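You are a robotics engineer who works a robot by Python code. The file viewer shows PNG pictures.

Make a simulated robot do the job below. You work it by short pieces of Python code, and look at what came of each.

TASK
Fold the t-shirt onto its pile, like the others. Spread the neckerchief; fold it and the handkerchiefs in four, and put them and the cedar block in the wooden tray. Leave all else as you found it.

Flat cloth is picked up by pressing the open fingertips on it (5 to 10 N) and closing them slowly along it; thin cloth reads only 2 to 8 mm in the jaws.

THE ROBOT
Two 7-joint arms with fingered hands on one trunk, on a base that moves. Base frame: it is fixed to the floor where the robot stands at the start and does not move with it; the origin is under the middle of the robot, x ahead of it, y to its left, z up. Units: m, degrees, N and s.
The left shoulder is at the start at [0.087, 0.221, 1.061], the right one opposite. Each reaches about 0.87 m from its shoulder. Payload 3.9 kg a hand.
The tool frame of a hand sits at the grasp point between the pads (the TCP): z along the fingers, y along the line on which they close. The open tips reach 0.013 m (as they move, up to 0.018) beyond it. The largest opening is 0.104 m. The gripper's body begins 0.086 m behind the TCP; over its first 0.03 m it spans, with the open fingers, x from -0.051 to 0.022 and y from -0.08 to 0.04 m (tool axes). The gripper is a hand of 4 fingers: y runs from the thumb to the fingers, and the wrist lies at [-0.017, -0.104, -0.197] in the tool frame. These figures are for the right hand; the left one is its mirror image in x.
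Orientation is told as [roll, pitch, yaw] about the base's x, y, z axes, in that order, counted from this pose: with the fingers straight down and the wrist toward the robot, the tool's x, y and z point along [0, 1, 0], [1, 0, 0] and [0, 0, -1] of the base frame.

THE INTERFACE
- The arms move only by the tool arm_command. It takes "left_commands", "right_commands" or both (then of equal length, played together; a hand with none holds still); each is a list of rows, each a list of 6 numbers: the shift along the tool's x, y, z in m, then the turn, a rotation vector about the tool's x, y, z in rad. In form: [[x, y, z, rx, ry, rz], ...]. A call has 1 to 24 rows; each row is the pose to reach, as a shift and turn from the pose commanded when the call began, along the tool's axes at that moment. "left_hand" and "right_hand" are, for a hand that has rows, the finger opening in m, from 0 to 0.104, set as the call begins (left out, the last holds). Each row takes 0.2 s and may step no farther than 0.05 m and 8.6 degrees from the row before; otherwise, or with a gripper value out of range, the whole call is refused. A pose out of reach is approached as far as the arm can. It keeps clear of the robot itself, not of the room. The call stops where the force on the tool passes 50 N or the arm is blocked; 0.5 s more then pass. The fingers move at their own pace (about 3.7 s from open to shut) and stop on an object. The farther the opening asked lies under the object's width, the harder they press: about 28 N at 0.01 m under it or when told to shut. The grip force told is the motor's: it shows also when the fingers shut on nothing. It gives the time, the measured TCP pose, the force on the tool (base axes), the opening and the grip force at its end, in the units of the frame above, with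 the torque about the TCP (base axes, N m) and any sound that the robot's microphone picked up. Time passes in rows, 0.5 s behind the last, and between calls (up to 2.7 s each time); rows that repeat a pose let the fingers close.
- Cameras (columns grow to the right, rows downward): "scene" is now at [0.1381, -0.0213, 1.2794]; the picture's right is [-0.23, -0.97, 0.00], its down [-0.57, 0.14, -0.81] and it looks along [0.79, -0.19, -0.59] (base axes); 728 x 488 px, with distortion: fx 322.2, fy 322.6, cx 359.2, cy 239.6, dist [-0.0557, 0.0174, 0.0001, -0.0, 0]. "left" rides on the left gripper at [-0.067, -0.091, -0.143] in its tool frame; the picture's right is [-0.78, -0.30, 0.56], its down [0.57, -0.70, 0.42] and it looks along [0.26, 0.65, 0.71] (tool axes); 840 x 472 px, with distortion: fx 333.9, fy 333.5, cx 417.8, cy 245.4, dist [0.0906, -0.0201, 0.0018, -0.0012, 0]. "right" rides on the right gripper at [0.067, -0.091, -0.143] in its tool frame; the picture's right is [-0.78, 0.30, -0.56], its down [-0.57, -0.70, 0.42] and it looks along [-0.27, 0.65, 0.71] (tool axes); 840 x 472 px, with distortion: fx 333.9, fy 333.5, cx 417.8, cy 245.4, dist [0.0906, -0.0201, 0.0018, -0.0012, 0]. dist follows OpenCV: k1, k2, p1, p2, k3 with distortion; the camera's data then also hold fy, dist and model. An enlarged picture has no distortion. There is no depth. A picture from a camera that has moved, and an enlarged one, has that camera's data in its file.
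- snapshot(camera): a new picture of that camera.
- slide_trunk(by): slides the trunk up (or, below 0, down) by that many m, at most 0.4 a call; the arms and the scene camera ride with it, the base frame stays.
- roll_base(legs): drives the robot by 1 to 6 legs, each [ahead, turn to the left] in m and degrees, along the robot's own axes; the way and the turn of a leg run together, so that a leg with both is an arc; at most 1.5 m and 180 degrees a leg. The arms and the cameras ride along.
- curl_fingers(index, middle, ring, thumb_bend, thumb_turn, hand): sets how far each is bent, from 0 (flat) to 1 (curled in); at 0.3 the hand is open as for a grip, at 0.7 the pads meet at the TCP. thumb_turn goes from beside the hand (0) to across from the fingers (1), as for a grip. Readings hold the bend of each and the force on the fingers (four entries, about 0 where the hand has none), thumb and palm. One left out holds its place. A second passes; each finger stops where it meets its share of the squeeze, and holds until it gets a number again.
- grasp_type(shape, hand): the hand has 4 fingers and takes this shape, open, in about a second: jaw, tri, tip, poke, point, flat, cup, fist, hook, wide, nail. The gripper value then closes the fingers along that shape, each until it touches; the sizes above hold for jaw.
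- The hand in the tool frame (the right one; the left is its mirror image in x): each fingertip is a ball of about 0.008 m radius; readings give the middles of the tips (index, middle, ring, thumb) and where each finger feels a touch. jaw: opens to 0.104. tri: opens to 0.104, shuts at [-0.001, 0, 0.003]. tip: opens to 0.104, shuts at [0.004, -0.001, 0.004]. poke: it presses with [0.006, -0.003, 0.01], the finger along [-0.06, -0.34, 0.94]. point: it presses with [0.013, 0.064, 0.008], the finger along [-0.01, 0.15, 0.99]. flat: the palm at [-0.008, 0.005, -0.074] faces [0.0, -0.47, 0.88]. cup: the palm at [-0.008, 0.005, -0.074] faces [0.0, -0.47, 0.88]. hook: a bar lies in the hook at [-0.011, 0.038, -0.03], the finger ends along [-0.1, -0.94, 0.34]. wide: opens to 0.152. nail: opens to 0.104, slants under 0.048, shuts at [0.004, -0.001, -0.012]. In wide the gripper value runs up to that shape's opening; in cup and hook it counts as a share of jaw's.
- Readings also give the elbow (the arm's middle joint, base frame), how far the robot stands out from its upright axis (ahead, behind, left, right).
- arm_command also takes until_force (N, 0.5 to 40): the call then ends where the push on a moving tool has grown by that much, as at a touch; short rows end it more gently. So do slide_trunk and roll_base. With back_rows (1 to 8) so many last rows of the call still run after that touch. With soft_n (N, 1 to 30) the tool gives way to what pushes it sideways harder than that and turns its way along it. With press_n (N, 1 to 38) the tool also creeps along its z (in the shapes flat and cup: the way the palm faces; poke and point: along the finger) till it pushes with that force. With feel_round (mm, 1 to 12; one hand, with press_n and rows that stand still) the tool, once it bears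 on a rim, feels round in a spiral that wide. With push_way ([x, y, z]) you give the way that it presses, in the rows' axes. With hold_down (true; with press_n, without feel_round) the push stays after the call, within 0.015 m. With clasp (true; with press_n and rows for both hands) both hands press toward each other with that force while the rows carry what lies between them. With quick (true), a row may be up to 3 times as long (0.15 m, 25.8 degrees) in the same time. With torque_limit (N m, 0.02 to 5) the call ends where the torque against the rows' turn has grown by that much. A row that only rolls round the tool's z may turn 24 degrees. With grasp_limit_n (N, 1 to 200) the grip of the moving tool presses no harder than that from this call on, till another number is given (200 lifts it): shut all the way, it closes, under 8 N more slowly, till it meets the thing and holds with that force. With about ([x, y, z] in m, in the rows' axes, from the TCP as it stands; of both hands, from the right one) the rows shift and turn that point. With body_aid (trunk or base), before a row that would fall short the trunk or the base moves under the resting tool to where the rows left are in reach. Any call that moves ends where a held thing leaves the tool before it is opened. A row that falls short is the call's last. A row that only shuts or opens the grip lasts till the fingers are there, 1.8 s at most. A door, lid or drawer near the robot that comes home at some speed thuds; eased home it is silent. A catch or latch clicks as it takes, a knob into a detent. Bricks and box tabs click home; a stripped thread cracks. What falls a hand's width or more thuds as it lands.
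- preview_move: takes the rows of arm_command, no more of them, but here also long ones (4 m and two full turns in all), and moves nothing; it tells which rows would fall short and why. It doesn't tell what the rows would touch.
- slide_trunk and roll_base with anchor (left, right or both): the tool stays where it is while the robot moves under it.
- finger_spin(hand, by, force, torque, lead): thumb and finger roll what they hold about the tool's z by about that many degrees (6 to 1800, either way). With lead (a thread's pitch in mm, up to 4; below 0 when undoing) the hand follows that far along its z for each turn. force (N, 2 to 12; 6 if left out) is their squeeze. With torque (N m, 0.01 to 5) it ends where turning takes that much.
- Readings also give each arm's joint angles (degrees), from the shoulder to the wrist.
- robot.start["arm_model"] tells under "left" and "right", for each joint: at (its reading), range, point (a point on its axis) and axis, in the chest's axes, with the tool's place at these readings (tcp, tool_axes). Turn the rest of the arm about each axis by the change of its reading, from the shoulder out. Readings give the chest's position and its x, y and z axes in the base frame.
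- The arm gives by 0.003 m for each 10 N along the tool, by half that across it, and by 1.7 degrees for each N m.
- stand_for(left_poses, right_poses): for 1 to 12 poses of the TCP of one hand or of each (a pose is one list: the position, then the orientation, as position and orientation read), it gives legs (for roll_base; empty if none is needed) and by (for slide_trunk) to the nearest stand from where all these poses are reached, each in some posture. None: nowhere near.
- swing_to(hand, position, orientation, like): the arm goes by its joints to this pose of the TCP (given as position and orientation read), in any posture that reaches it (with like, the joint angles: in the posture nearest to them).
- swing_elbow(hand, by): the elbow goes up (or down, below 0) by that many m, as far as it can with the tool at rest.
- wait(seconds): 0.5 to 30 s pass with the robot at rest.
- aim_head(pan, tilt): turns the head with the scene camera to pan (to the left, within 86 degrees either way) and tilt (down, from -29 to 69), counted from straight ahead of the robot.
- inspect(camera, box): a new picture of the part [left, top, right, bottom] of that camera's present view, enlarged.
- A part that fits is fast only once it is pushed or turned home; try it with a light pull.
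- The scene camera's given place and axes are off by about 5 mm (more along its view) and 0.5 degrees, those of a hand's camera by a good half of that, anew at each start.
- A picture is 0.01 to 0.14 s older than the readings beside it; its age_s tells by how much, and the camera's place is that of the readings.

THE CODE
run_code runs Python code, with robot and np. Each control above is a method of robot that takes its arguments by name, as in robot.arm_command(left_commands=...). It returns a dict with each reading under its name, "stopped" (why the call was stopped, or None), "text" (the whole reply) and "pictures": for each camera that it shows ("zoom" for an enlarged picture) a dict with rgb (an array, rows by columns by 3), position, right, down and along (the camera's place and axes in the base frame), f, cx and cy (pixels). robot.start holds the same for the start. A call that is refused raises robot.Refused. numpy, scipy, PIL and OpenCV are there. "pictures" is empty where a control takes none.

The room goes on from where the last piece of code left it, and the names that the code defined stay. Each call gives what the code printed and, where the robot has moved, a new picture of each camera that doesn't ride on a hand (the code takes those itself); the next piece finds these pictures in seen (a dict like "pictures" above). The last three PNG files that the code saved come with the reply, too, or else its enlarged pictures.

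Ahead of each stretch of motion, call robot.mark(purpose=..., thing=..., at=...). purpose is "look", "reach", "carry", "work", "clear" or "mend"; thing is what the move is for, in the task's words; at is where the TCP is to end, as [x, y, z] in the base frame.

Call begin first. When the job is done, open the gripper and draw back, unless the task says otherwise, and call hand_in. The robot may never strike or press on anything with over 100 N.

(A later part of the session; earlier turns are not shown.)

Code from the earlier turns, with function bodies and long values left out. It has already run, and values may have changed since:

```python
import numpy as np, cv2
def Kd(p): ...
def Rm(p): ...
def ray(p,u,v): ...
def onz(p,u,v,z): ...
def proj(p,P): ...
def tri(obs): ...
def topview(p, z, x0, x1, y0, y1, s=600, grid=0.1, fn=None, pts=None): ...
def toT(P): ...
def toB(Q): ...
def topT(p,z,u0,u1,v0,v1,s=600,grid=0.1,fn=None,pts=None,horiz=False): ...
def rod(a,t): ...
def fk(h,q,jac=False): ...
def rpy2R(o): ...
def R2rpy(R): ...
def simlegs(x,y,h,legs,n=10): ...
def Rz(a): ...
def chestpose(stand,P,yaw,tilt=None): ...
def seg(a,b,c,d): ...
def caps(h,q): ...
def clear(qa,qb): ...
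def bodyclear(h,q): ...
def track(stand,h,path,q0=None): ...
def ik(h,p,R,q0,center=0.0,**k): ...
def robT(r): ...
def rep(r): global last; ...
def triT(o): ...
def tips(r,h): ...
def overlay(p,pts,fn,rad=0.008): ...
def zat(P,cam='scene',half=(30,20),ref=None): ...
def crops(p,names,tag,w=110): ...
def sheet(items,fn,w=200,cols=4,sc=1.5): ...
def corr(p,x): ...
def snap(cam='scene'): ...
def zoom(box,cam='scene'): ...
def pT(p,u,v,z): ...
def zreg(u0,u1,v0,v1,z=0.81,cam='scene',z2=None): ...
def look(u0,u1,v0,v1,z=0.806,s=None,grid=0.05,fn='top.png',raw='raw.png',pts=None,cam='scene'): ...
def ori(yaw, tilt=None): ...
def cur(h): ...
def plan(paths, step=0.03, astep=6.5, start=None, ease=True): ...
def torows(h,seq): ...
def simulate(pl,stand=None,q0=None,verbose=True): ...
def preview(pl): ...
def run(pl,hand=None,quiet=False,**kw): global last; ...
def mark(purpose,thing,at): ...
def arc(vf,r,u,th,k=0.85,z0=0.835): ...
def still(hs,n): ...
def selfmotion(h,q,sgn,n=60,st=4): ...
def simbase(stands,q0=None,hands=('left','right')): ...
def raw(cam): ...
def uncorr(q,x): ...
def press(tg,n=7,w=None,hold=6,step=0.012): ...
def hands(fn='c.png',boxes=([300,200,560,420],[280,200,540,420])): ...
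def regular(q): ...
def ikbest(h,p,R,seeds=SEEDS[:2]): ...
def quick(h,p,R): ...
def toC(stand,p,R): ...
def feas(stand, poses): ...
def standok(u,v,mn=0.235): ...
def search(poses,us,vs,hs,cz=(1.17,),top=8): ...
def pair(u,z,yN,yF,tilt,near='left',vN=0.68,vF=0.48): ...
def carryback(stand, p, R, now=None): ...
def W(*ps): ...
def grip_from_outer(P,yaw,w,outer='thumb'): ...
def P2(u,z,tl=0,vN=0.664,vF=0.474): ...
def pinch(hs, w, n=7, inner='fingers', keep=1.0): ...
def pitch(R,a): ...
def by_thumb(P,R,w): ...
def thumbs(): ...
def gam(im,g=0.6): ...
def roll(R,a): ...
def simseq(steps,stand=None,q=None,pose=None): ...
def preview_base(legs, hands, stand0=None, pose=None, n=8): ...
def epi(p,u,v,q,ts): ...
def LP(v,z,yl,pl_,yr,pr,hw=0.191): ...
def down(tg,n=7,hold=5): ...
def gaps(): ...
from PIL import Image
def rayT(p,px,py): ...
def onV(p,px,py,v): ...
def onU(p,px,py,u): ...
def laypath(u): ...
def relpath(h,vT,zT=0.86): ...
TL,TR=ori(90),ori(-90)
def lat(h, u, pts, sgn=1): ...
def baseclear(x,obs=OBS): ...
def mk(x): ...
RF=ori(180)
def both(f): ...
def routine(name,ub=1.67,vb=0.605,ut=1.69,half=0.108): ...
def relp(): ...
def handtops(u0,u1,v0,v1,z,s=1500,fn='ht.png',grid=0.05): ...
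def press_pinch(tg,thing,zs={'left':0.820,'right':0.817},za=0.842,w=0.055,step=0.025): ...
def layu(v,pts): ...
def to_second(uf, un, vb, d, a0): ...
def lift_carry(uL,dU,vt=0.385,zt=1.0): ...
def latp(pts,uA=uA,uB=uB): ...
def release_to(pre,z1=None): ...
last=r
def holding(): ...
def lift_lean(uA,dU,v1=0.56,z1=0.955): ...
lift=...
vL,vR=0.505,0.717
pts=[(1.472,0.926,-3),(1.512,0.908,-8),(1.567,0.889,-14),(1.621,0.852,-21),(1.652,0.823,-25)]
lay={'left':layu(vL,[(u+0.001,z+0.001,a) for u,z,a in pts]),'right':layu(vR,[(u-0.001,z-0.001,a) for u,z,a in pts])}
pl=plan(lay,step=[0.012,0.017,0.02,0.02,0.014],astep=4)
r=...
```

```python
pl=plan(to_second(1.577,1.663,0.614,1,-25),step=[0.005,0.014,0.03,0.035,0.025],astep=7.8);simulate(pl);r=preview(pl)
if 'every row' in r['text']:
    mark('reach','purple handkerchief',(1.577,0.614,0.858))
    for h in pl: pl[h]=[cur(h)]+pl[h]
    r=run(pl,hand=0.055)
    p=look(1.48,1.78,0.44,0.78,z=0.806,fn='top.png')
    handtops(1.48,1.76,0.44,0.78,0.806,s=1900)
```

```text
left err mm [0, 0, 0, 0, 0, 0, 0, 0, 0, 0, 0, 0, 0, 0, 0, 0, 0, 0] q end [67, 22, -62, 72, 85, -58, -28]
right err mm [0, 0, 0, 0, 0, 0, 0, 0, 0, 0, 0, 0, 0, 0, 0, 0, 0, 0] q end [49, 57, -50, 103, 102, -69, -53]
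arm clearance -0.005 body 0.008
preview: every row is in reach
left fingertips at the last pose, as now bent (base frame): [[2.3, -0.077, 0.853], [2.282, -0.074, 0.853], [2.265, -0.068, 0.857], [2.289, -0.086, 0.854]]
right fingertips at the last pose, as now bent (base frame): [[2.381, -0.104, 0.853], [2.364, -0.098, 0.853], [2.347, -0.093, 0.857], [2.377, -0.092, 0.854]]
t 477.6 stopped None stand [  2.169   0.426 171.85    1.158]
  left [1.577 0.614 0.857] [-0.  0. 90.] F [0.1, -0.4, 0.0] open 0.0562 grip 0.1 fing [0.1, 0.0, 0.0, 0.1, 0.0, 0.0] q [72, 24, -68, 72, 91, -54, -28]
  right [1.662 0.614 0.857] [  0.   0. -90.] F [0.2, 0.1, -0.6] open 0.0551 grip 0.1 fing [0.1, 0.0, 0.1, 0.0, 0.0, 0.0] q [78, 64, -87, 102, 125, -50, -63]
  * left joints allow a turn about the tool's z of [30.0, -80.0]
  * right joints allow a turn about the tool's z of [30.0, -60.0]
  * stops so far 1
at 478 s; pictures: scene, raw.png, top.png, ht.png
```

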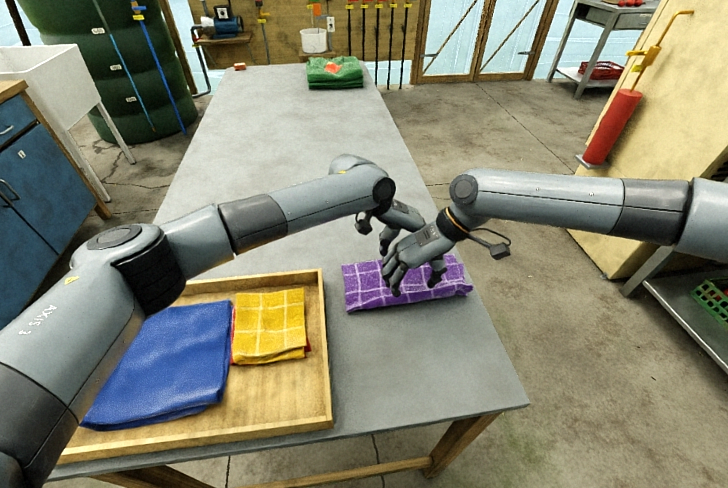

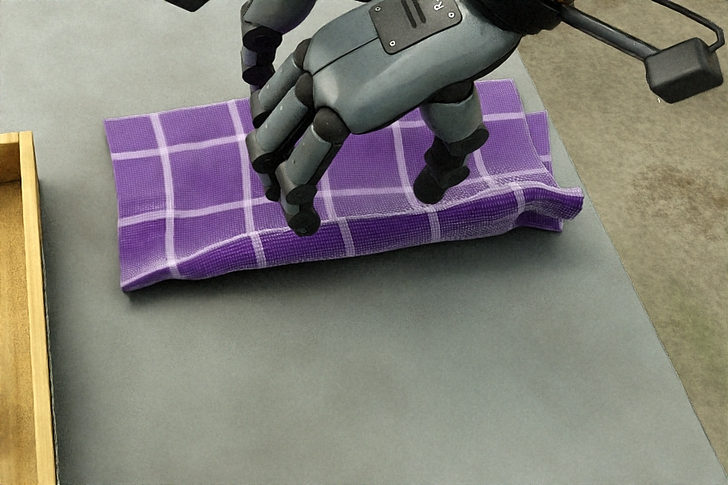

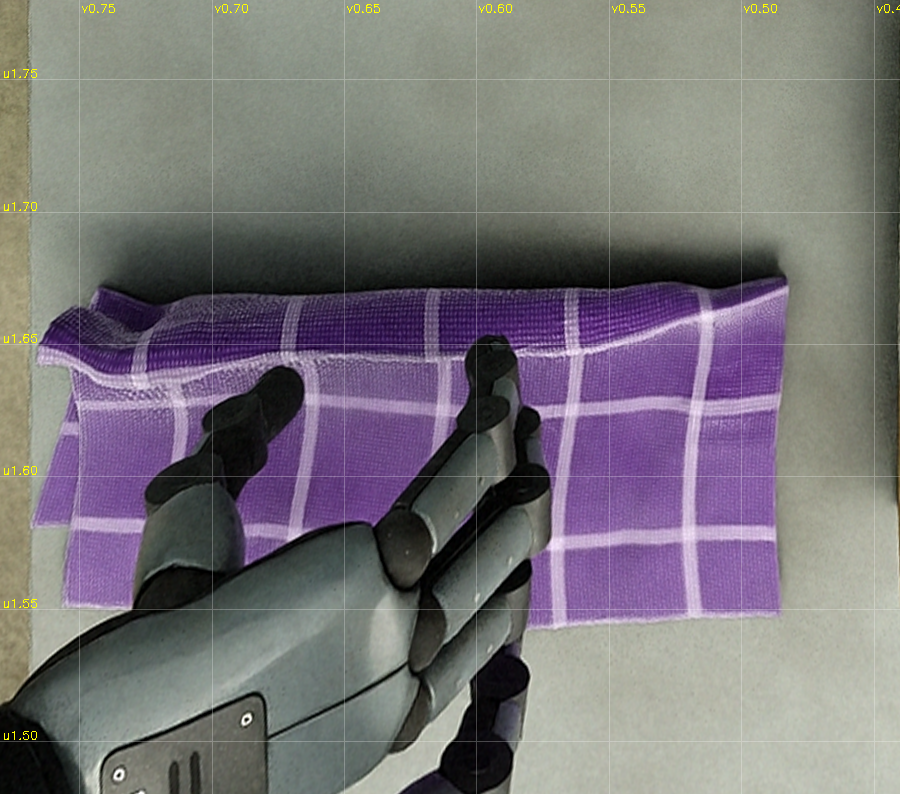

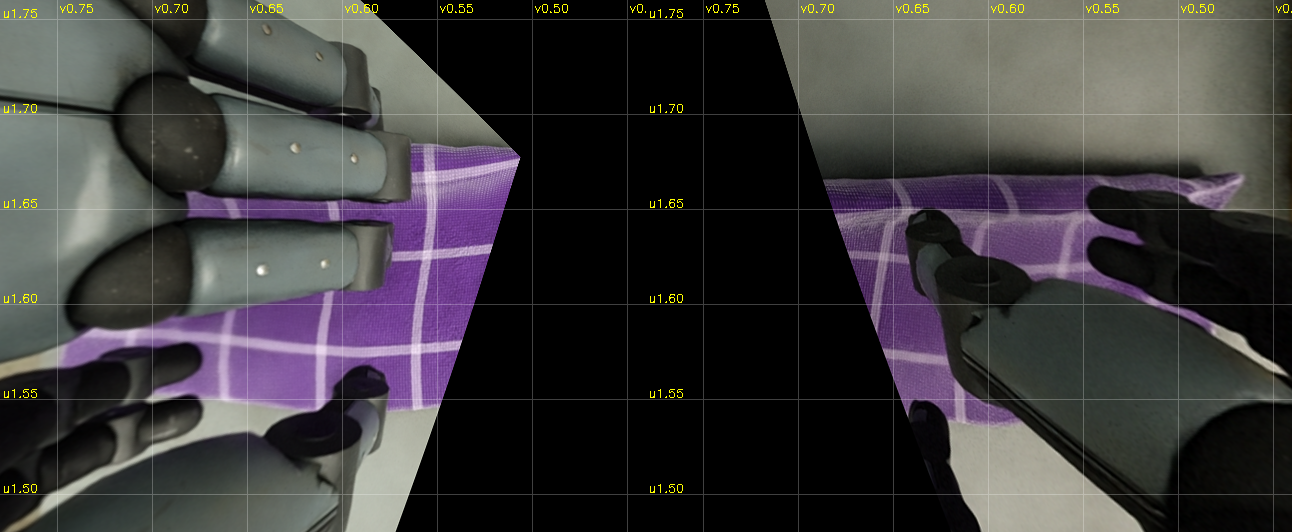

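```python
def pr2(uR,z,v=0.614,d=0.085): return {'left':((uR-d,v,z+0.003),TL),'right':((uR,v,z),TR)}
wp=[pr2(1.636,0.852),pr2(1.628,0.834),pr2(1.642,0.826),pr2(1.668,0.826)]
pl=plan({h:[w[h] for w in wp] for h in('left','right')},step=[0.014,0.011,0.009,0.009]);simulate(pl);r=preview(pl)
if 'every row' in r['text']:
    mark('work','purple handkerchief',(1.583,0.614,0.829))
    r=run(pl)
    p=look(1.48,1.78,0.44,0.78,z=0.806,fn='top.png')
    hands('h.png')
```

```text
left err mm [0, 0, 0, 0, 0, 0, 0, 0, 0] q end [65, 21, -62, 72, 83, -56, -29]
right err mm [0, 0, 0, 0, 0, 0, 0, 0, 0] q end [46, 56, -52, 102, 100, -66, -55]
arm clearance -0.006 body 0.192
preview: every row is in reach
left fingertips at the last pose, as now bent (base frame): [[2.318, -0.048, 0.825], [2.298, -0.042, 0.825], [2.277, -0.034, 0.829], [2.288, -0.114, 0.826]]
right fingertips at the last pose, as now bent (base frame): [[2.379, -0.139, 0.822], [2.359, -0.133, 0.822], [2.338, -0.127, 0.825], [2.391, -0.067, 0.823]]
t 480.0 stopped None stand [  2.169   0.426 171.85    1.157]
  left [1.583 0.613 0.829] [ 0.  0. 90.] F [-0.3, 0.0, -0.1] open 0.0562 grip 0.0 fing [0.0, 0.1, 0.0, 0.0, 0.1, 0.0] q [70, 24, -71, 73, 90, -50, -28]
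  right [1.669 0.614 0.826] [ -0.  -0. -90.] F [0.2, 0.5, -0.6] open 0.0551 grip 0.2 fing [0.0, 0.1, 0.0, 0.0, 0.1, 0.0] q [76, 63, -89, 101, 125, -47, -65]
  * left joints allow a turn about the tool's z of [30.0, -80.0]
  * right joints allow a turn about the tool's z of [20.0, -60.0]
  * stops so far 1
at 480 s; pictures: scene, raw.png, top.png, h.png
```

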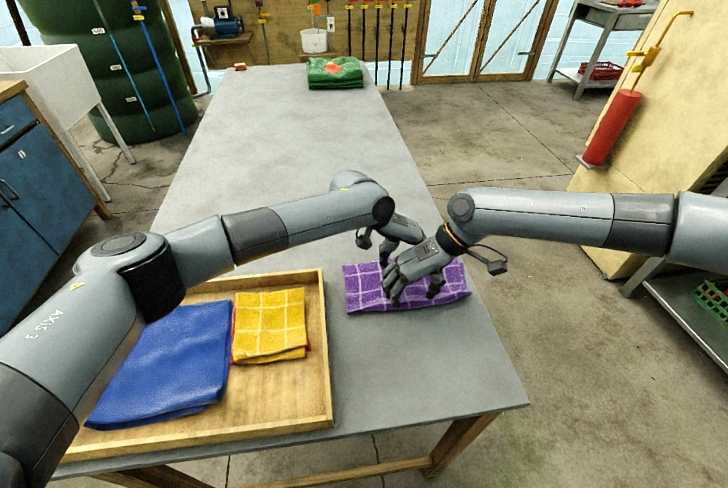

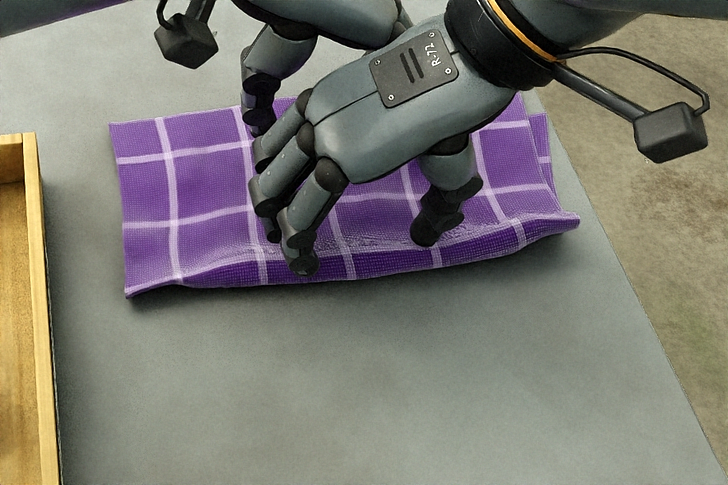

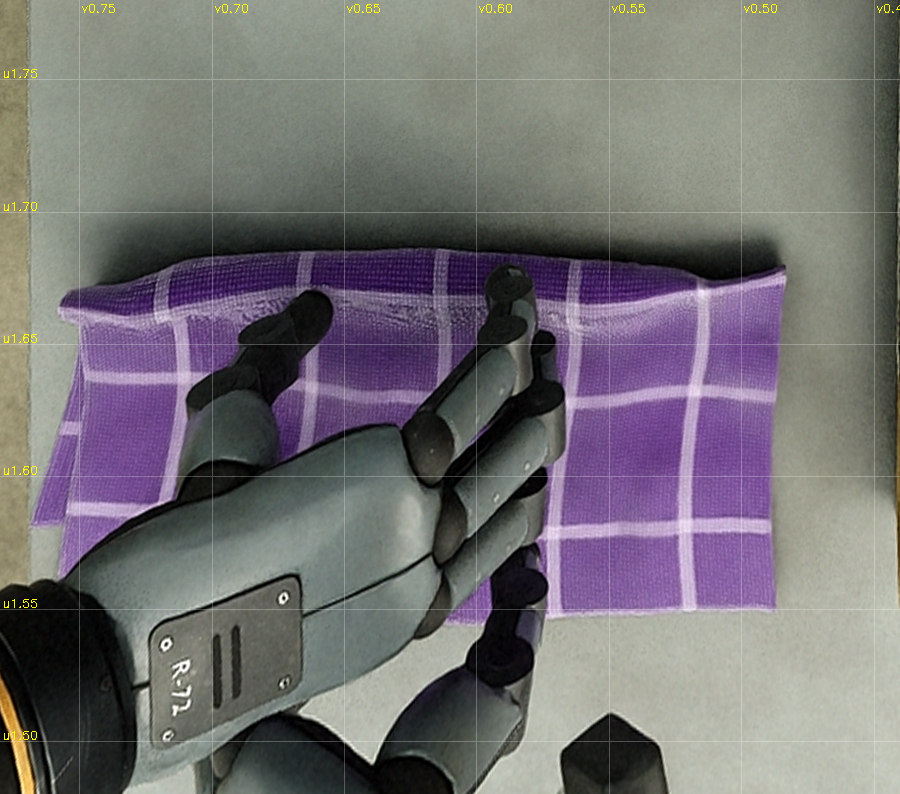

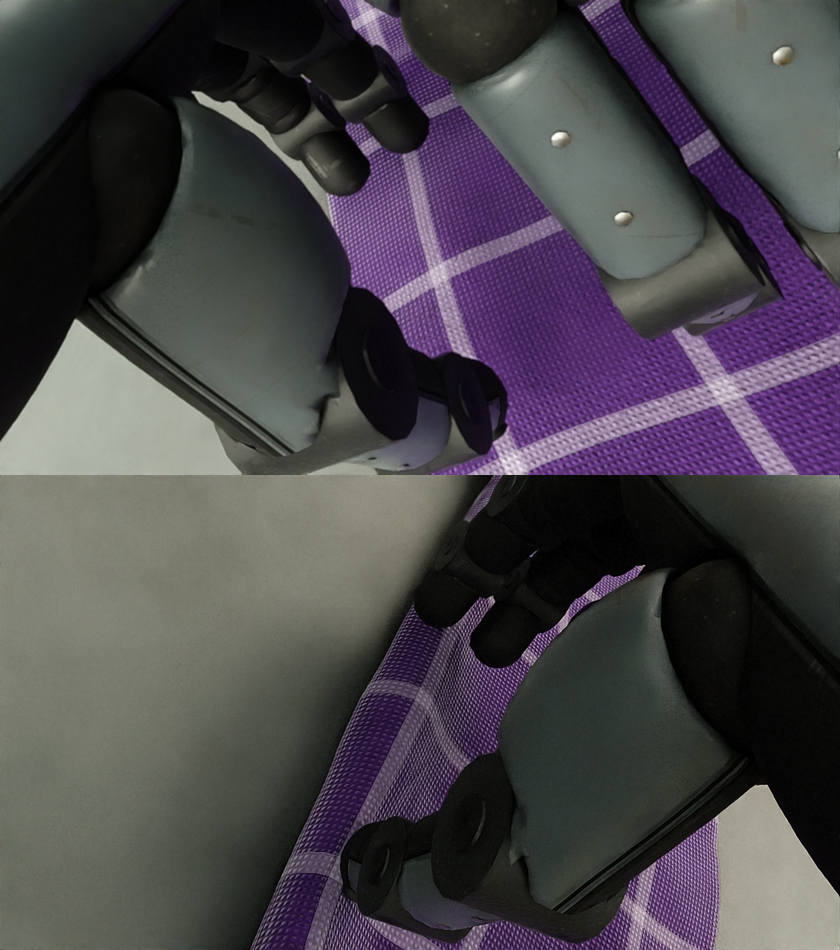

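```python
ok=press_pinch({'left':((1.584,0.616),TL),'right':((1.668,0.613),TR)},'purple handkerchief',zs={'left':0.820,'right':0.818})
hands('h.png')
p=look(1.48,1.78,0.44,0.78,z=0.806)
# height of the stack in the tray
p3=zreg(1.58,1.88,0.22,0.46,0.8,'scene',0.86);Image.fromarray(p3['rgb']).save('raw.png')
```

```text
preview: every row is in reach
left fingertips at the last pose, as now bent (base frame): [[2.32, -0.046, 0.816], [2.3, -0.039, 0.816], [2.279, -0.032, 0.82], [2.29, -0.111, 0.817]]
right fingertips at the last pose, as now bent (base frame): [[2.379, -0.14, 0.814], [2.358, -0.134, 0.814], [2.337, -0.128, 0.817], [2.39, -0.068, 0.815]]
t 481.6 stopped None stand [  2.169   0.426 171.85    1.157]
  left [1.584 0.617 0.815] [ 0. -0. 90.] F [-1.1, -0.5, 7.7] open 0.0554 grip 0.1 fing [0.0, 0.0, 0.0, 0.1, 0.0, 0.0] q [69, 22, -70, 70, 91, -50, -30]
  right [1.668 0.612 0.812] [ -0.   0. -90.] F [0.6, 0.1, 7.6] open 0.0558 grip 0.0 fing [0.0, 0.1, 0.0, 0.0, 0.0, 0.1] q [75, 62, -89, 100, 124, -46, -65]
  * left_mean force [-0.77, -0.54, 5.7]
  * right_mean force [0.61, 0.29, 5.79]
  * left joints allow a turn about the tool's z of [30.0, -80.0]
  * right joints allow a turn about the tool's z of [20.0, -60.0]
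  * stops so far 1
t 486.5 stopped None stand [  2.169   0.426 171.85    1.157]
  left [1.586 0.617 0.816] [ 0. -0. 90.] F [2.5, -0.1, 6.9] open 0.0 grip 27.2 fing [0.0, 0.1, 0.0, 0.0, 0.0, 0.1] q [69, 22, -70, 70, 90, -50, -30]
  right [1.667 0.612 0.813] [ -0.   0. -90.] F [-0.8, 0.1, 7.2] open 0.0 grip 28.1 fing [0.2, 0.0, 0.1, 0.0, 0.0, 0.0] q [75, 62, -89, 100, 124, -46, -65]
  * left_mean force [2.29, -0.48, 7.25]
  * right_mean force [-0.93, 0.35, 7.0]
  * left joints allow a turn about the tool's z of [30.0, -80.0]
  * right joints allow a turn about the tool's z of [20.0, -60.0]
  * stops so far 1
   gap left 0.0144
   gap right 0.0154
at 487 s; pictures: scene, h.png, top.png, raw.png
```

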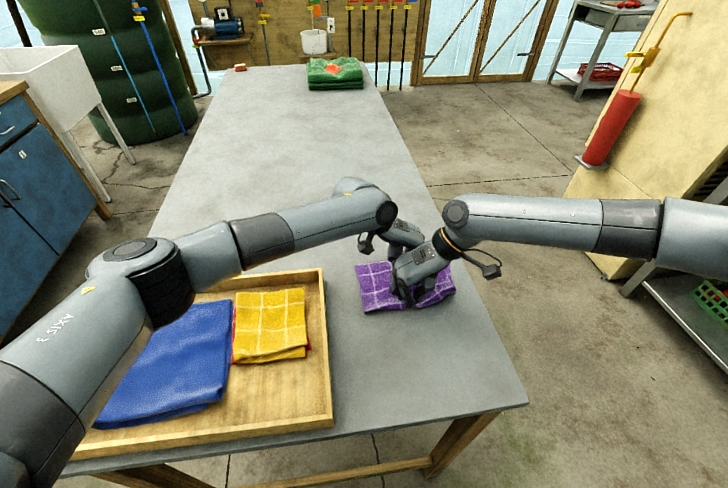

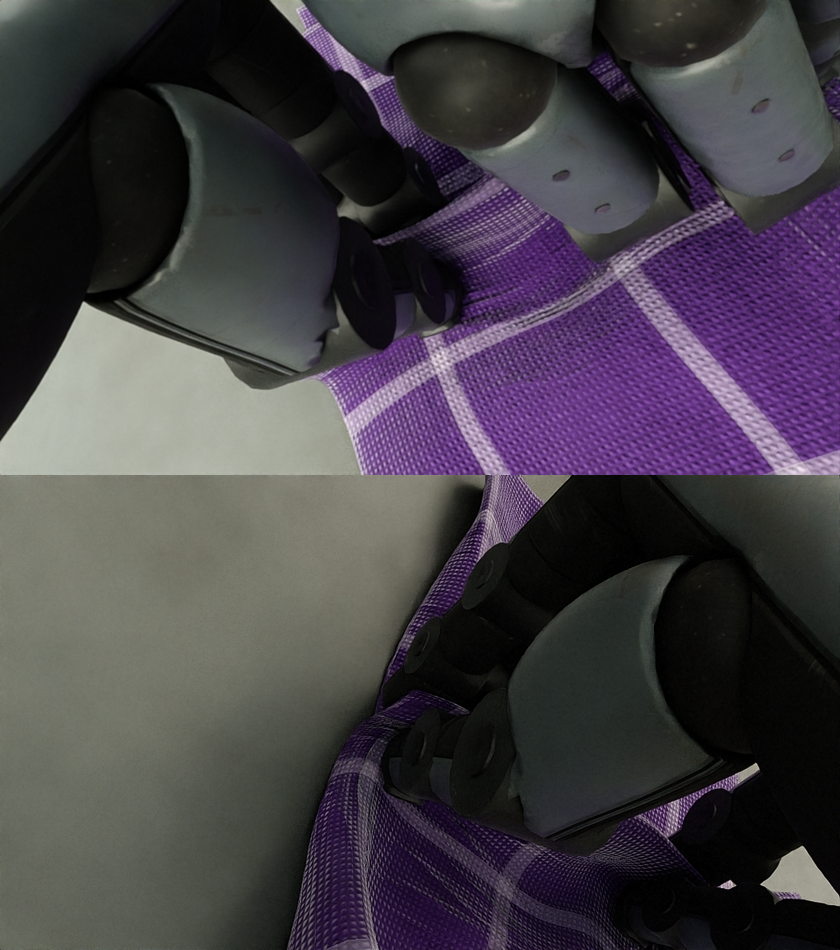

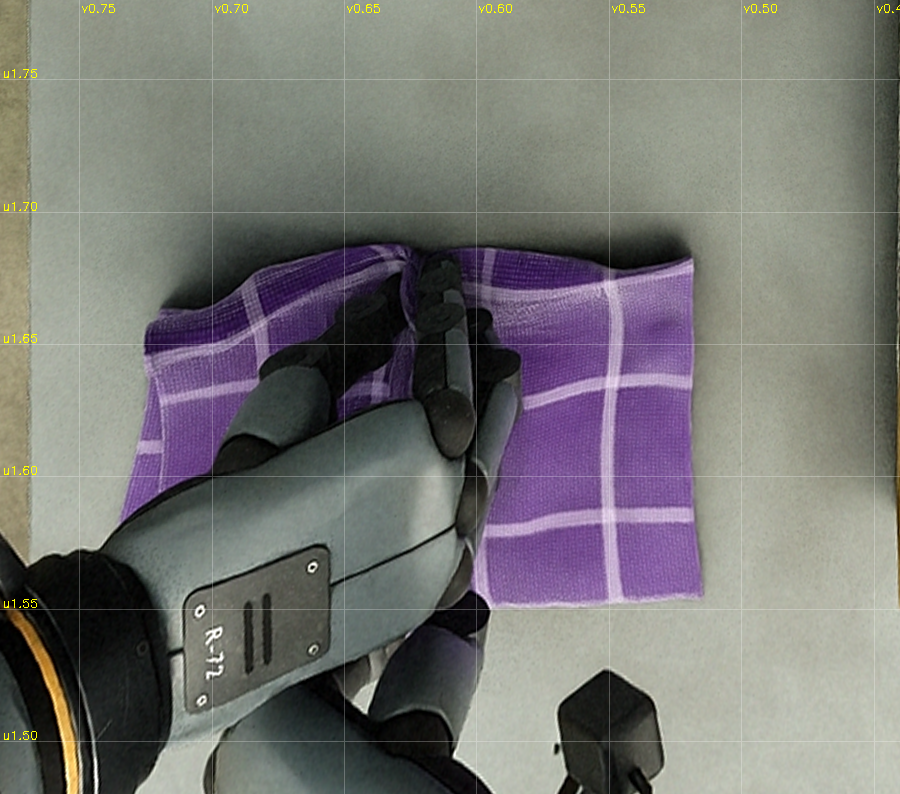

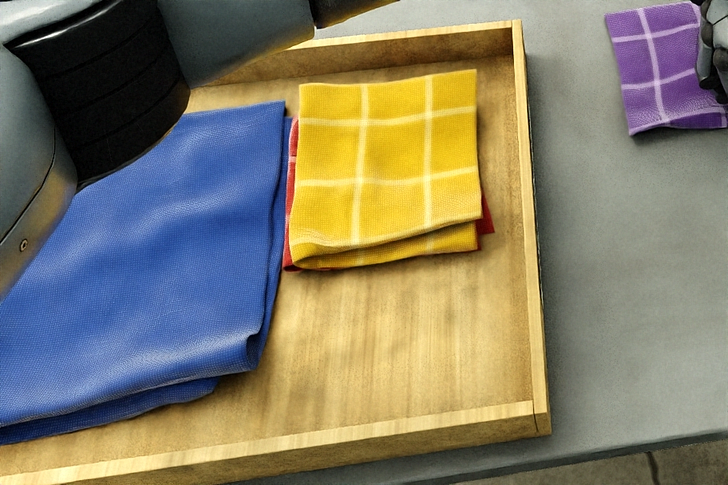

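```python
X=[(364,121),(428,113),(360,181),(427,175)]
for z in (0.81,0.82,0.83,0.84,0.85):
    P_=[pT(p3,x,y,z)[:2] for x,y in X]
    print(z,[round(float(np.linalg.norm(P_[a]-P_[b])),4) for a,b in((0,1),(2,3),(0,2),(1,3))],np.round(P_[0],3),np.round(P_[2],3))
for z in (0.845,0.85,0.855,0.86):
    print('rim',z,pT(p3,521,20,z).round(3),pT(p3,549,413,z).round(3))
print('base corner',pT(p3,551,433,0.8).round(3))
uA,dU=1.66,0.081
s1=simseq([('arm',lift_lean(uA,dU)),('arm',latp([(0.45,0.98,25),(0.31,0.97,25),(0.28,0.93,25),(0.21,0.89,26),(0.125,0.85,25)],uA,uA+dU))])
```

```text
0.81 [0.0506, 0.05, 0.0536, 0.056] [1.642 0.31 ] [1.696 0.311]
0.82 [0.0497, 0.0492, 0.0526, 0.0551] [1.649 0.312] [1.702 0.313]
0.83 [0.0488, 0.0483, 0.0517, 0.0541] [1.656 0.315] [1.708 0.316]
0.84 [0.0479, 0.0474, 0.0507, 0.0531] [1.663 0.318] [1.714 0.318]
0.85 [0.047, 0.0465, 0.0498, 0.0521] [1.67 0.32] [1.72  0.321]
rim 0.845 [1.585 0.442 0.845] [1.884 0.44  0.845]
rim 0.85 [1.589 0.442 0.85 ] [1.885 0.44  0.85 ]
rim 0.855 [1.593 0.442 0.855] [1.887 0.44  0.855]
rim 0.86 [1.597 0.442 0.86 ] [1.888 0.44  0.86 ]
base corner [1.883 0.438 0.8  ]
arm stand [  2.17   0.43 171.85   1.16] err 0.000 clr -0.012 body 0.205 jm 18 q2max [41, 66] [[43, 42, -40, 113, 86, -50, -25], [84, 63, -76, 126, 100, -72, -19]] 
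arm stand [  2.17   0.43 171.85   1.16] err 0.032 clr -0.010 body 0.119 jm 3 q2max [61, 56] [[3, 62, 4, 88, 123, -87, -83], [100, -20, -87, 52, 99, -60, -8]]
at 487 s; pictures: none, as the robot has not moved
```

```python
uA,dU=1.662,0.0795
lp=lift_lean(uA,dU)
# take out the 4 mm sideways offset between the two pinches on the way up
pl=plan(lp,step=[0.013,0.02,0.018,0.014],astep=4);simulate(pl);r=preview(pl)
if 'every row' in r['text']:
    mark('work','purple handkerchief',(uA,0.56,0.955))
    r=run(pl);gaps()
    hands('h.png')
    p=zreg(1.60,1.80,0.38,0.68,0.8,'scene',0.97);Image.fromarray(p['rgb']).save('raw.png')
```

```text
left err mm [0, 0, 0, 0, 0, 0, 0, 0, 0, 0, 0, 0, 0, 0] q end [41, 41, -39, 113, 85, -52, -25]
right err mm [0, 0, 0, 0, 0, 0, 0, 0, 0, 0, 0, 0, 0, 0] q end [86, 63, -77, 126, 100, -71, -19]
arm clearance -0.013 body 0.199
preview: every row is in reach
left fingertips at the last pose, as now bent (base frame): [[2.365, -0.149, 0.948], [2.347, -0.145, 0.947], [2.329, -0.144, 0.95], [2.353, -0.16, 0.942]]
right fingertips at the last pose, as now bent (base frame): [[2.441, -0.178, 0.945], [2.424, -0.173, 0.945], [2.406, -0.167, 0.949], [2.437, -0.163, 0.952]]
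t 489.8 stopped None stand [  2.169   0.426 171.85    1.156]
  left [1.661 0.559 0.951] [ -0. -25.  90.] F [3.2, 0.1, 0.6] open 0.0 grip 27.8 fing [0.0, 0.1, 0.1, 0.0, 0.0, 0.0] q [54, 52, -54, 113, 96, -38, -25]
  right [1.741 0.56  0.952] [  1.  25. -90.] F [-2.9, -0.1, -1.6] open 0.0 grip 28.3 fing [0.0, 0.0, 0.0, 0.1, 0.1, 0.0] q [102, 63, -94, 125, 108, -61, -22]
  * left joints allow a turn about the tool's z of [120.0, -10.0]
  * right joints allow a turn about the tool's z of [170.0, -80.0]
  * stops so far 1
   gap left 0.0144 27.8
   gap right 0.0154 28.3
at 491 s; pictures: scene, h.png, raw.png
```

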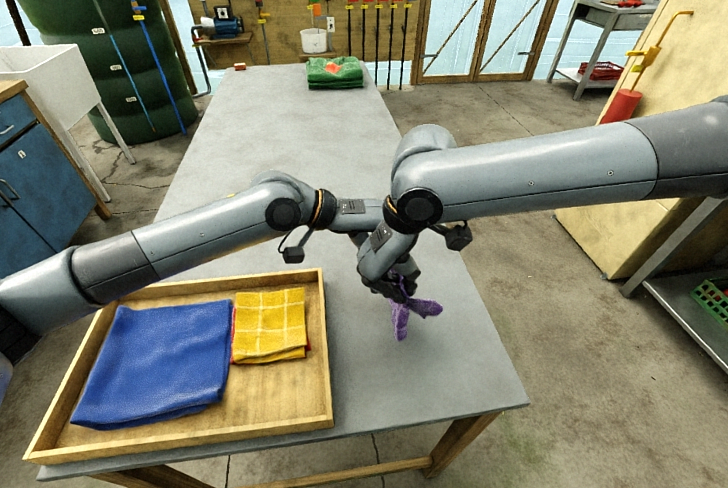

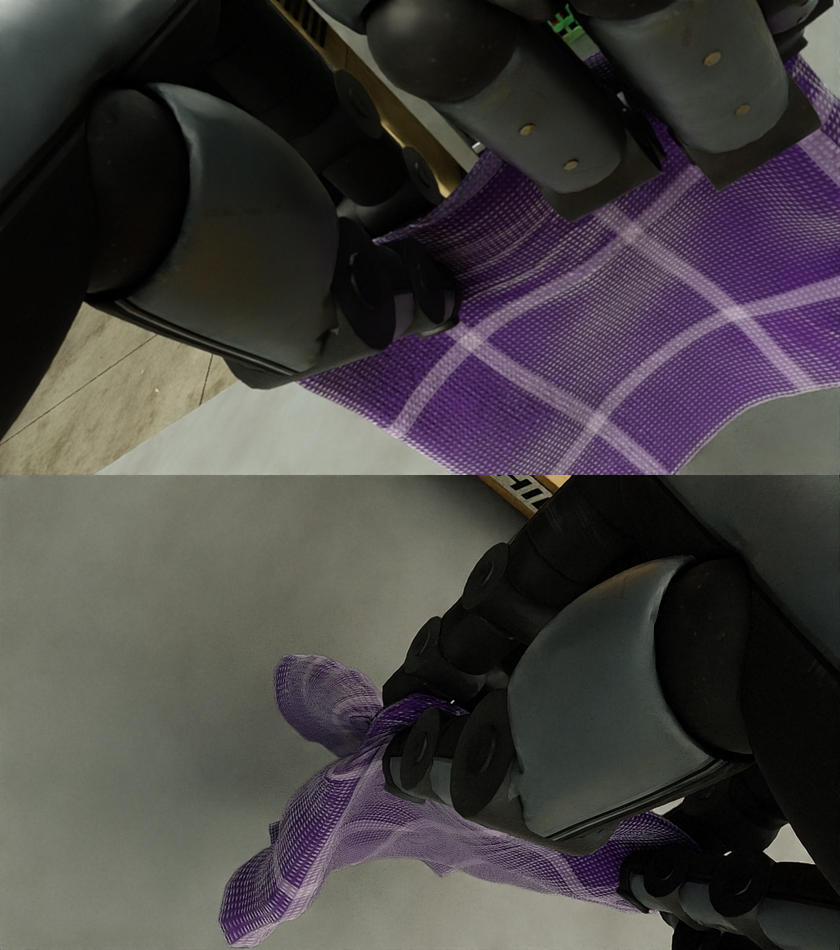

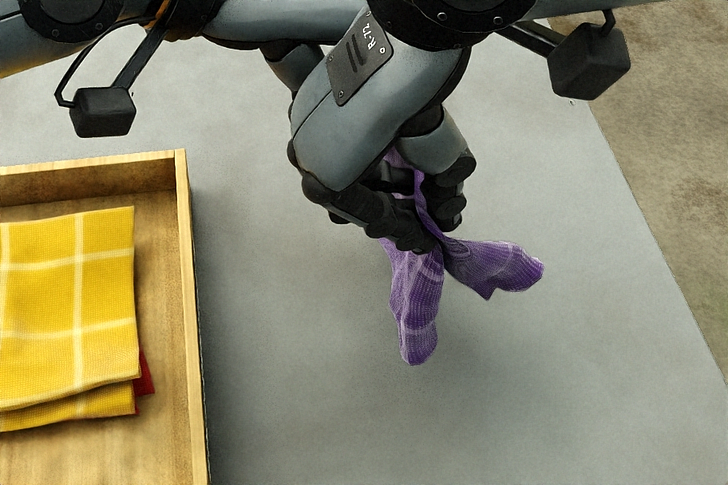

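```python
uA,uB=1.662,1.741
pl=plan(latp([(0.515,0.922,26),(0.46,0.90,27),(0.40,0.895,27),(0.34,0.884,27),(0.286,0.864,27)],uA,uB),step=[0.016,0.018,0.02,0.02,0.014],astep=5);simulate(pl);r=preview(pl)
if 'every row' in r['text']:
    mark('carry','purple handkerchief',(uA,0.286,0.864))
    r=run(pl);gaps()
    hands('h.png')
    p=look(1.55,1.90,0.15,0.50,z=0.84)
```

```text
left err mm [0, 0, 0, 0, 0, 0, 0, 0, 0, 0, 0, 0, 0, 0, 0, 0, 0] q end [6, 52, -4, 108, 112, -73, -65]
right err mm [0, 0, 0, 0, 0, 0, 0, 0, 0, 0, 0, 0, 0, 0, 0, 0, 0] q end [91, 8, -85, 88, 89, -67, -1]
arm clearance -0.012 body 0.186
preview: every row is in reach
left fingertips at the last pose, as now bent (base frame): [[2.288, -0.411, 0.86], [2.27, -0.407, 0.859], [2.252, -0.406, 0.862], [2.276, -0.422, 0.854]]
right fingertips at the last pose, as now bent (base frame): [[2.362, -0.44, 0.857], [2.345, -0.435, 0.857], [2.326, -0.43, 0.861], [2.358, -0.426, 0.865]]
t 494.5 stopped None stand [  2.169   0.426 171.85    1.157]
  left [1.661 0.285 0.863] [ -0. -27.  90.] F [1.5, 0.5, 0.4] open 0.0 grip 28.2 fing [0.1, 0.1, 0.0, 0.1, 0.0, 0.0] q [17, 74, -26, 106, 136, -57, -78]
  right [1.741 0.286 0.864] [  0.  27. -90.] F [-1.3, -0.3, -1.1] open 0.0 grip 28.3 fing [0.0, 0.0, 0.0, 0.1, 0.1, 0.0] q [101, 8, -93, 87, 100, -58, -2]
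  * left joints allow a turn about the tool's z of [120.0, -40.0]
  * right joints allow a turn about the tool's z of [60.0, -40.0]
  * stops so far 1
   gap left 0.0144 28.2
   gap right 0.0154 28.3
at 494 s; pictures: scene, h.png, raw.png, top.png
```

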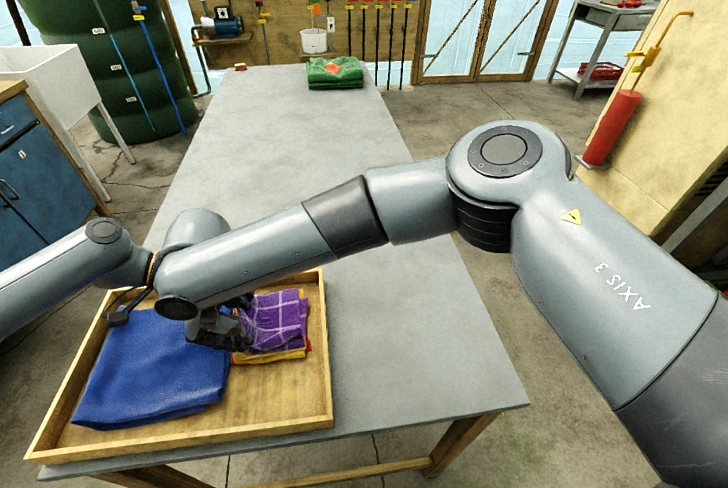

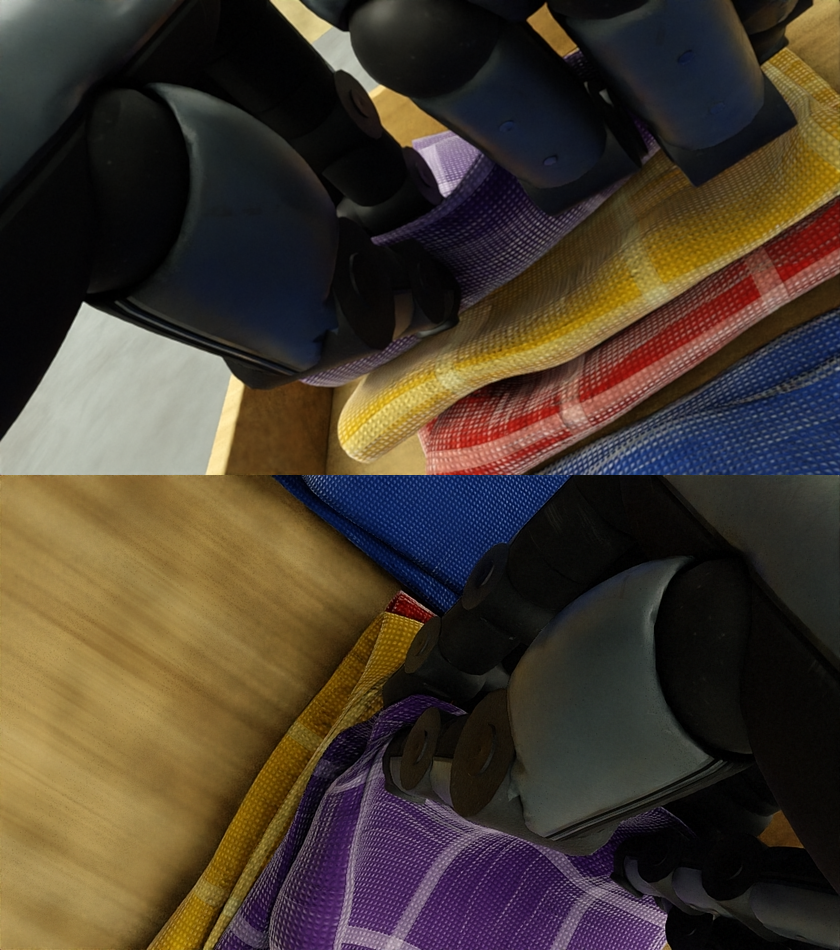

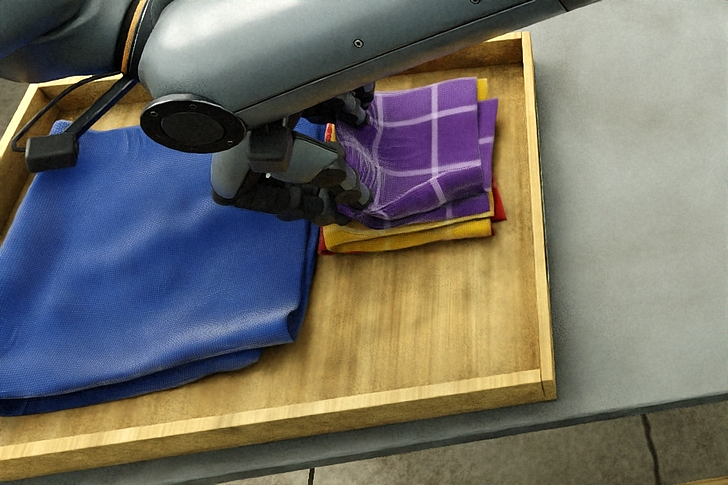

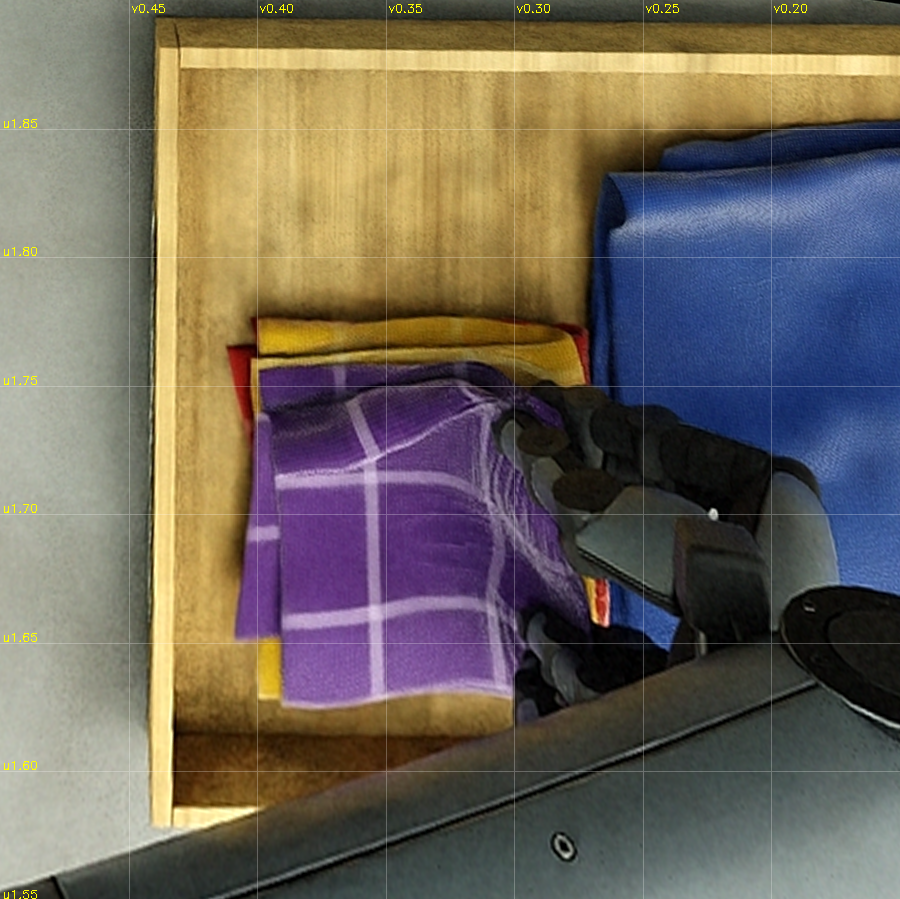

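```python
for k in ('left_position','left_orientation','left_joint angles','left_elbow','right_position','right_orientation','right_joint angles','stands out','chest position','trunk travel left (down, up)'):
    print(k,robot.start.get(k))
print(last['stands out'],last['trunk travel left (down, up)'])
ps=snap('scene')
for nm,(x,y),z in [('cab foot',(108,218),0.0),('cab bottom',(0,305),0.05),('bench corner',(22,84),0.9),('sink leg',(133,164),0.0),('sink leg2',(117,205),0.0),('sink',(95,65),0.85),('butt',(198,135),0.0),('block',(240,68),0.81)]:
    print(nm,pT(ps,x,y,z).round(3))
p=zreg(-0.05,0.15,-0.03,0.17,0.8,'scene',0.84);Image.fromarray(p['rgb']).save('raw.png')
```

```text
left_position [0.5908, 0.1254, 0.9277]
left_orientation [0.0, 0.3, -0.2]
left_joint angles [53.9, 52.9, -40.5, 118.9, 47.4, -93.2, 61.7]
left_elbow [0.2989, 0.404, 0.985]
right_position [0.5025, -0.351, 1.0337]
right_orientation [-0.3, 0.2, -0.4]
right_joint angles [29.1, 121.9, -19.2, 105.7, -66.8, 57.5, -165.3]
stands out [0.67, 0.24, 0.48, 0.54]
chest position [0.0002, -0.0001, 1.0527]
trunk travel left (down, up) [-0.506, 0.434]
[0.53, 0.24, 0.57, 0.29] [-0.61, 0.33]
cab foot [ 0.239 -0.976  0.   ]
cab bottom [ 0.928 -1.205  0.05 ]
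bench corner [ 0.402 -0.802  0.9  ]
sink leg [-0.442 -1.047  0.   ]
sink leg2 [ 0.102 -0.969  0.   ]
sink [-0.019 -0.704  0.85 ]
butt [-0.864 -0.615 -0.   ]
block [0.065 0.077 0.81 ]
at 494 s; pictures: raw.png
```

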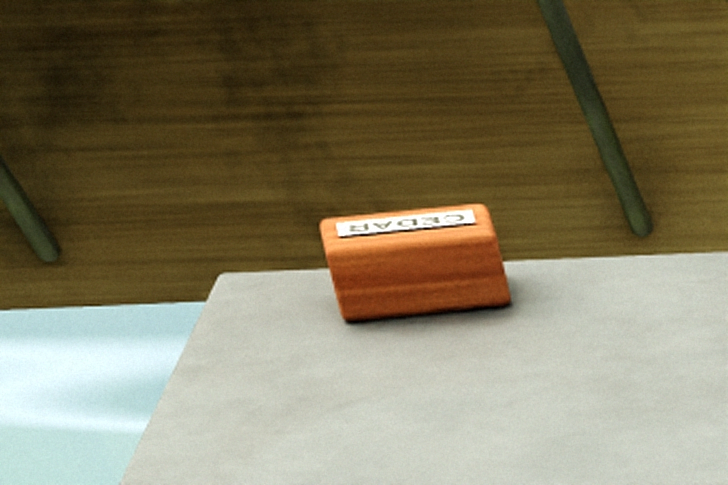

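```python
s0=robT(last)
sB=np.array([0.47,-0.38,180,s0[3]]);sT=np.array([2.14,-0.38,180,s0[3]])
hovB={'left':(np.array([0.47-0.46,-0.38-0.14,0.99]),ori(180-25)),'right':(np.array([0.045,0.07,0.95]),ori(106))}
trav={h:carryback(sB,*hovB[h],now=s0) for h in hovB};print({h:trav[h][0].round(3) for h in trav})
pL,pR=cur('left')[0],cur('right')[0];v,z=pL[1],pL[2]
rel={'left':lat('left',pL[0],[(v-0.002,z+0.010,25),(v-0.008,z+0.04,18)],-1)+[((1.665,0.255,0.95),ori(100)),((1.68,0.22,0.985),ori(130))],
     'right':lat('right',pR[0],[(v-0.002,z+0.010,25),(v-0.008,z+0.04,18)],-1)+[((1.745,0.34,0.95),ori(-98)),((1.745,0.55,0.965),ori(-130))]}
st,q,po=simseq([('arm',rel),('arm',{'left':[trav['left']],'right':[trav['right']]})])
po={h:carryback(s0,*po[h],now=sB) for h in po}
st,q,po=simseq([('arm',{'right':[((0.045,0.07,0.815),ori(106))]}),('arm',{'right':[((0.045,0.07,0.95),ori(106))]})],stand=sB,q=q,pose=po)
po={h:carryback(sB,*po[h],now=sT) for h in po}
st,q,po=simseq([('arm',{'right':[((1.81,0.35,0.93),ori(90)),((1.81,0.35,0.82),ori(90))]})],stand=sT,q=q,pose=po)
```

```text
{'left': array([1.694, 0.353, 0.99 ]), 'right': array([1.812, 0.932, 0.95 ])}
arm stand [  2.17   0.43 171.85   1.16] err 0.000 clr -0.011 body 0.176 jm 3 q2max [91, 59] [[-15, 91, 19, 136, 95, -55, 0], [34, 60, -34, 141, 66, -73, 17]] 
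arm stand [  2.17   0.43 171.85   1.16] err 0.016 clr 0.288 body -0.049 jm 3 q2max [126, 25] [[-53, 127, 52, 141, 67, -39, 62], [22, -7, 27, 122, -46, -106, 28]] 
arm stand [  0.47  -0.38 180.     1.16] err 0.000 clr 0.350 body 0.018 jm 3 q2max [126, 5] [[-53, 127, 52, 141, 67, -39, 62], [-3, 5, 10, 116, -27, -96, 57]] 
arm stand [  0.47  -0.38 180.     1.16] err 0.000 clr 0.329 body 0.021 jm 3 q2max [126, 3] [[-53, 127, 52, 141, 67, -39, 62], [22, -7, 26, 122, -46, -106, 29]] 
arm stand [  2.14  -0.38 180.     1.16] err 0.000 clr 0.260 body 0.053 jm 3 q2max [126, 18] [[-53, 127, 52, 141, 67, -39, 62], [43, 12, 85, 83, -48, -65, 13]]
at 494 s; pictures: none, as the robot has not moved
```

```python
sB=np.array([0.58,-0.36,180,s0[3]])
hovB={'left':(np.array([0.58-0.55,-0.36-0.10,0.98]),ori(180-10)),'right':(np.array([0.045,0.07,0.95]),ori(106))}
trav={h:carryback(sB,*hovB[h],now=s0) for h in hovB};print({h:trav[h][0].round(3) for h in trav})
rel={'left':lat('left',pL[0],[(v-0.002,z+0.010,25),(v-0.008,z+0.04,18)],-1)+[((1.65,0.26,0.95),ori(100)),((1.60,0.27,0.975),ori(135))],
     'right':lat('right',pR[0],[(v-0.002,z+0.010,25),(v-0.008,z+0.04,18)],-1)+[((1.735,0.34,0.95),ori(-98)),((1.68,0.55,0.96),ori(-130))]}
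st,q,po=simseq([('arm',rel),('arm',{'left':[trav['left']],'right':[trav['right']]})])
po={h:carryback(s0,*po[h],now=sB) for h in po}
st,q1,po1=simseq([('arm',{'right':[((0.045,0.07,0.815),ori(106))]}),('arm',{'right':[((0.045,0.07,0.95),ori(106))]})],stand=sB,q=q,pose=po)
for sT in ([2.14,-0.36,180,s0[3]],[2.22,-0.36,180,s0[3]],[2.3,-0.33,175,s0[3]]):
    sT=np.array(sT);po={h:carryback(sB,*po1[h],now=sT) for h in po1}
    simseq([('arm',{'right':[((1.81,0.35,0.93),ori(90)),((1.81,0.35,0.82),ori(90))]})],stand=sT,q=q1,pose=po)
```

```text
{'left': array([1.611, 0.405, 0.98 ]), 'right': array([1.701, 0.928, 0.95 ])}
arm stand [  2.17   0.43 171.85   1.16] err 0.000 clr -0.011 body 0.187 jm 15 q2max [81, 63] [[28, 80, -24, 125, 79, -61, 12], [51, 63, -49, 128, 72, -62, 15]] 
arm stand [  2.17   0.43 171.85   1.16] err 0.000 clr 0.243 body 0.211 jm 8 q2max [79, 93] [[65, 68, -64, 129, 52, -73, 70], [67, 93, -78, 119, 60, -90, 120]] 
arm stand [  0.58  -0.36 180.     1.16] err 0.000 clr 0.311 body 0.280 jm 15 q2max [68, 90] [[65, 68, -64, 129, 52, -73, 70], [46, 81, -73, 110, 44, -83, 126]] 
arm stand [  0.58  -0.36 180.     1.16] err 0.000 clr 0.311 body 0.278 jm 15 q2max [68, 93] [[65, 68, -64, 129, 52, -73, 70], [68, 93, -79, 119, 60, -89, 120]] 
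arm stand [  2.14  -0.36 180.     1.16] err 0.000 clr 0.346 body 0.271 jm 15 q2max [68, 128] [[65, 68, -64, 129, 52, -73, 70], [18, 115, -73, 105, 53, -44, 125]] 
arm stand [  2.22  -0.36 180.     1.16] err 0.000 clr 0.352 body 0.284 jm 15 q2max [68, 116] [[65, 68, -64, 129, 52, -73, 70], [9, 100, -48, 92, 56, -58, 113]] 
arm stand [  2.3   -0.33 175.     1.16] err 0.000 clr 0.357 body 0.287 jm 15 q2max [68, 96] [[65, 68, -64, 129, 52, -73, 70], [41, 81, -65, 79, 52, -70, 108]]
at 494 s; pictures: none, as the robot has not moved
```

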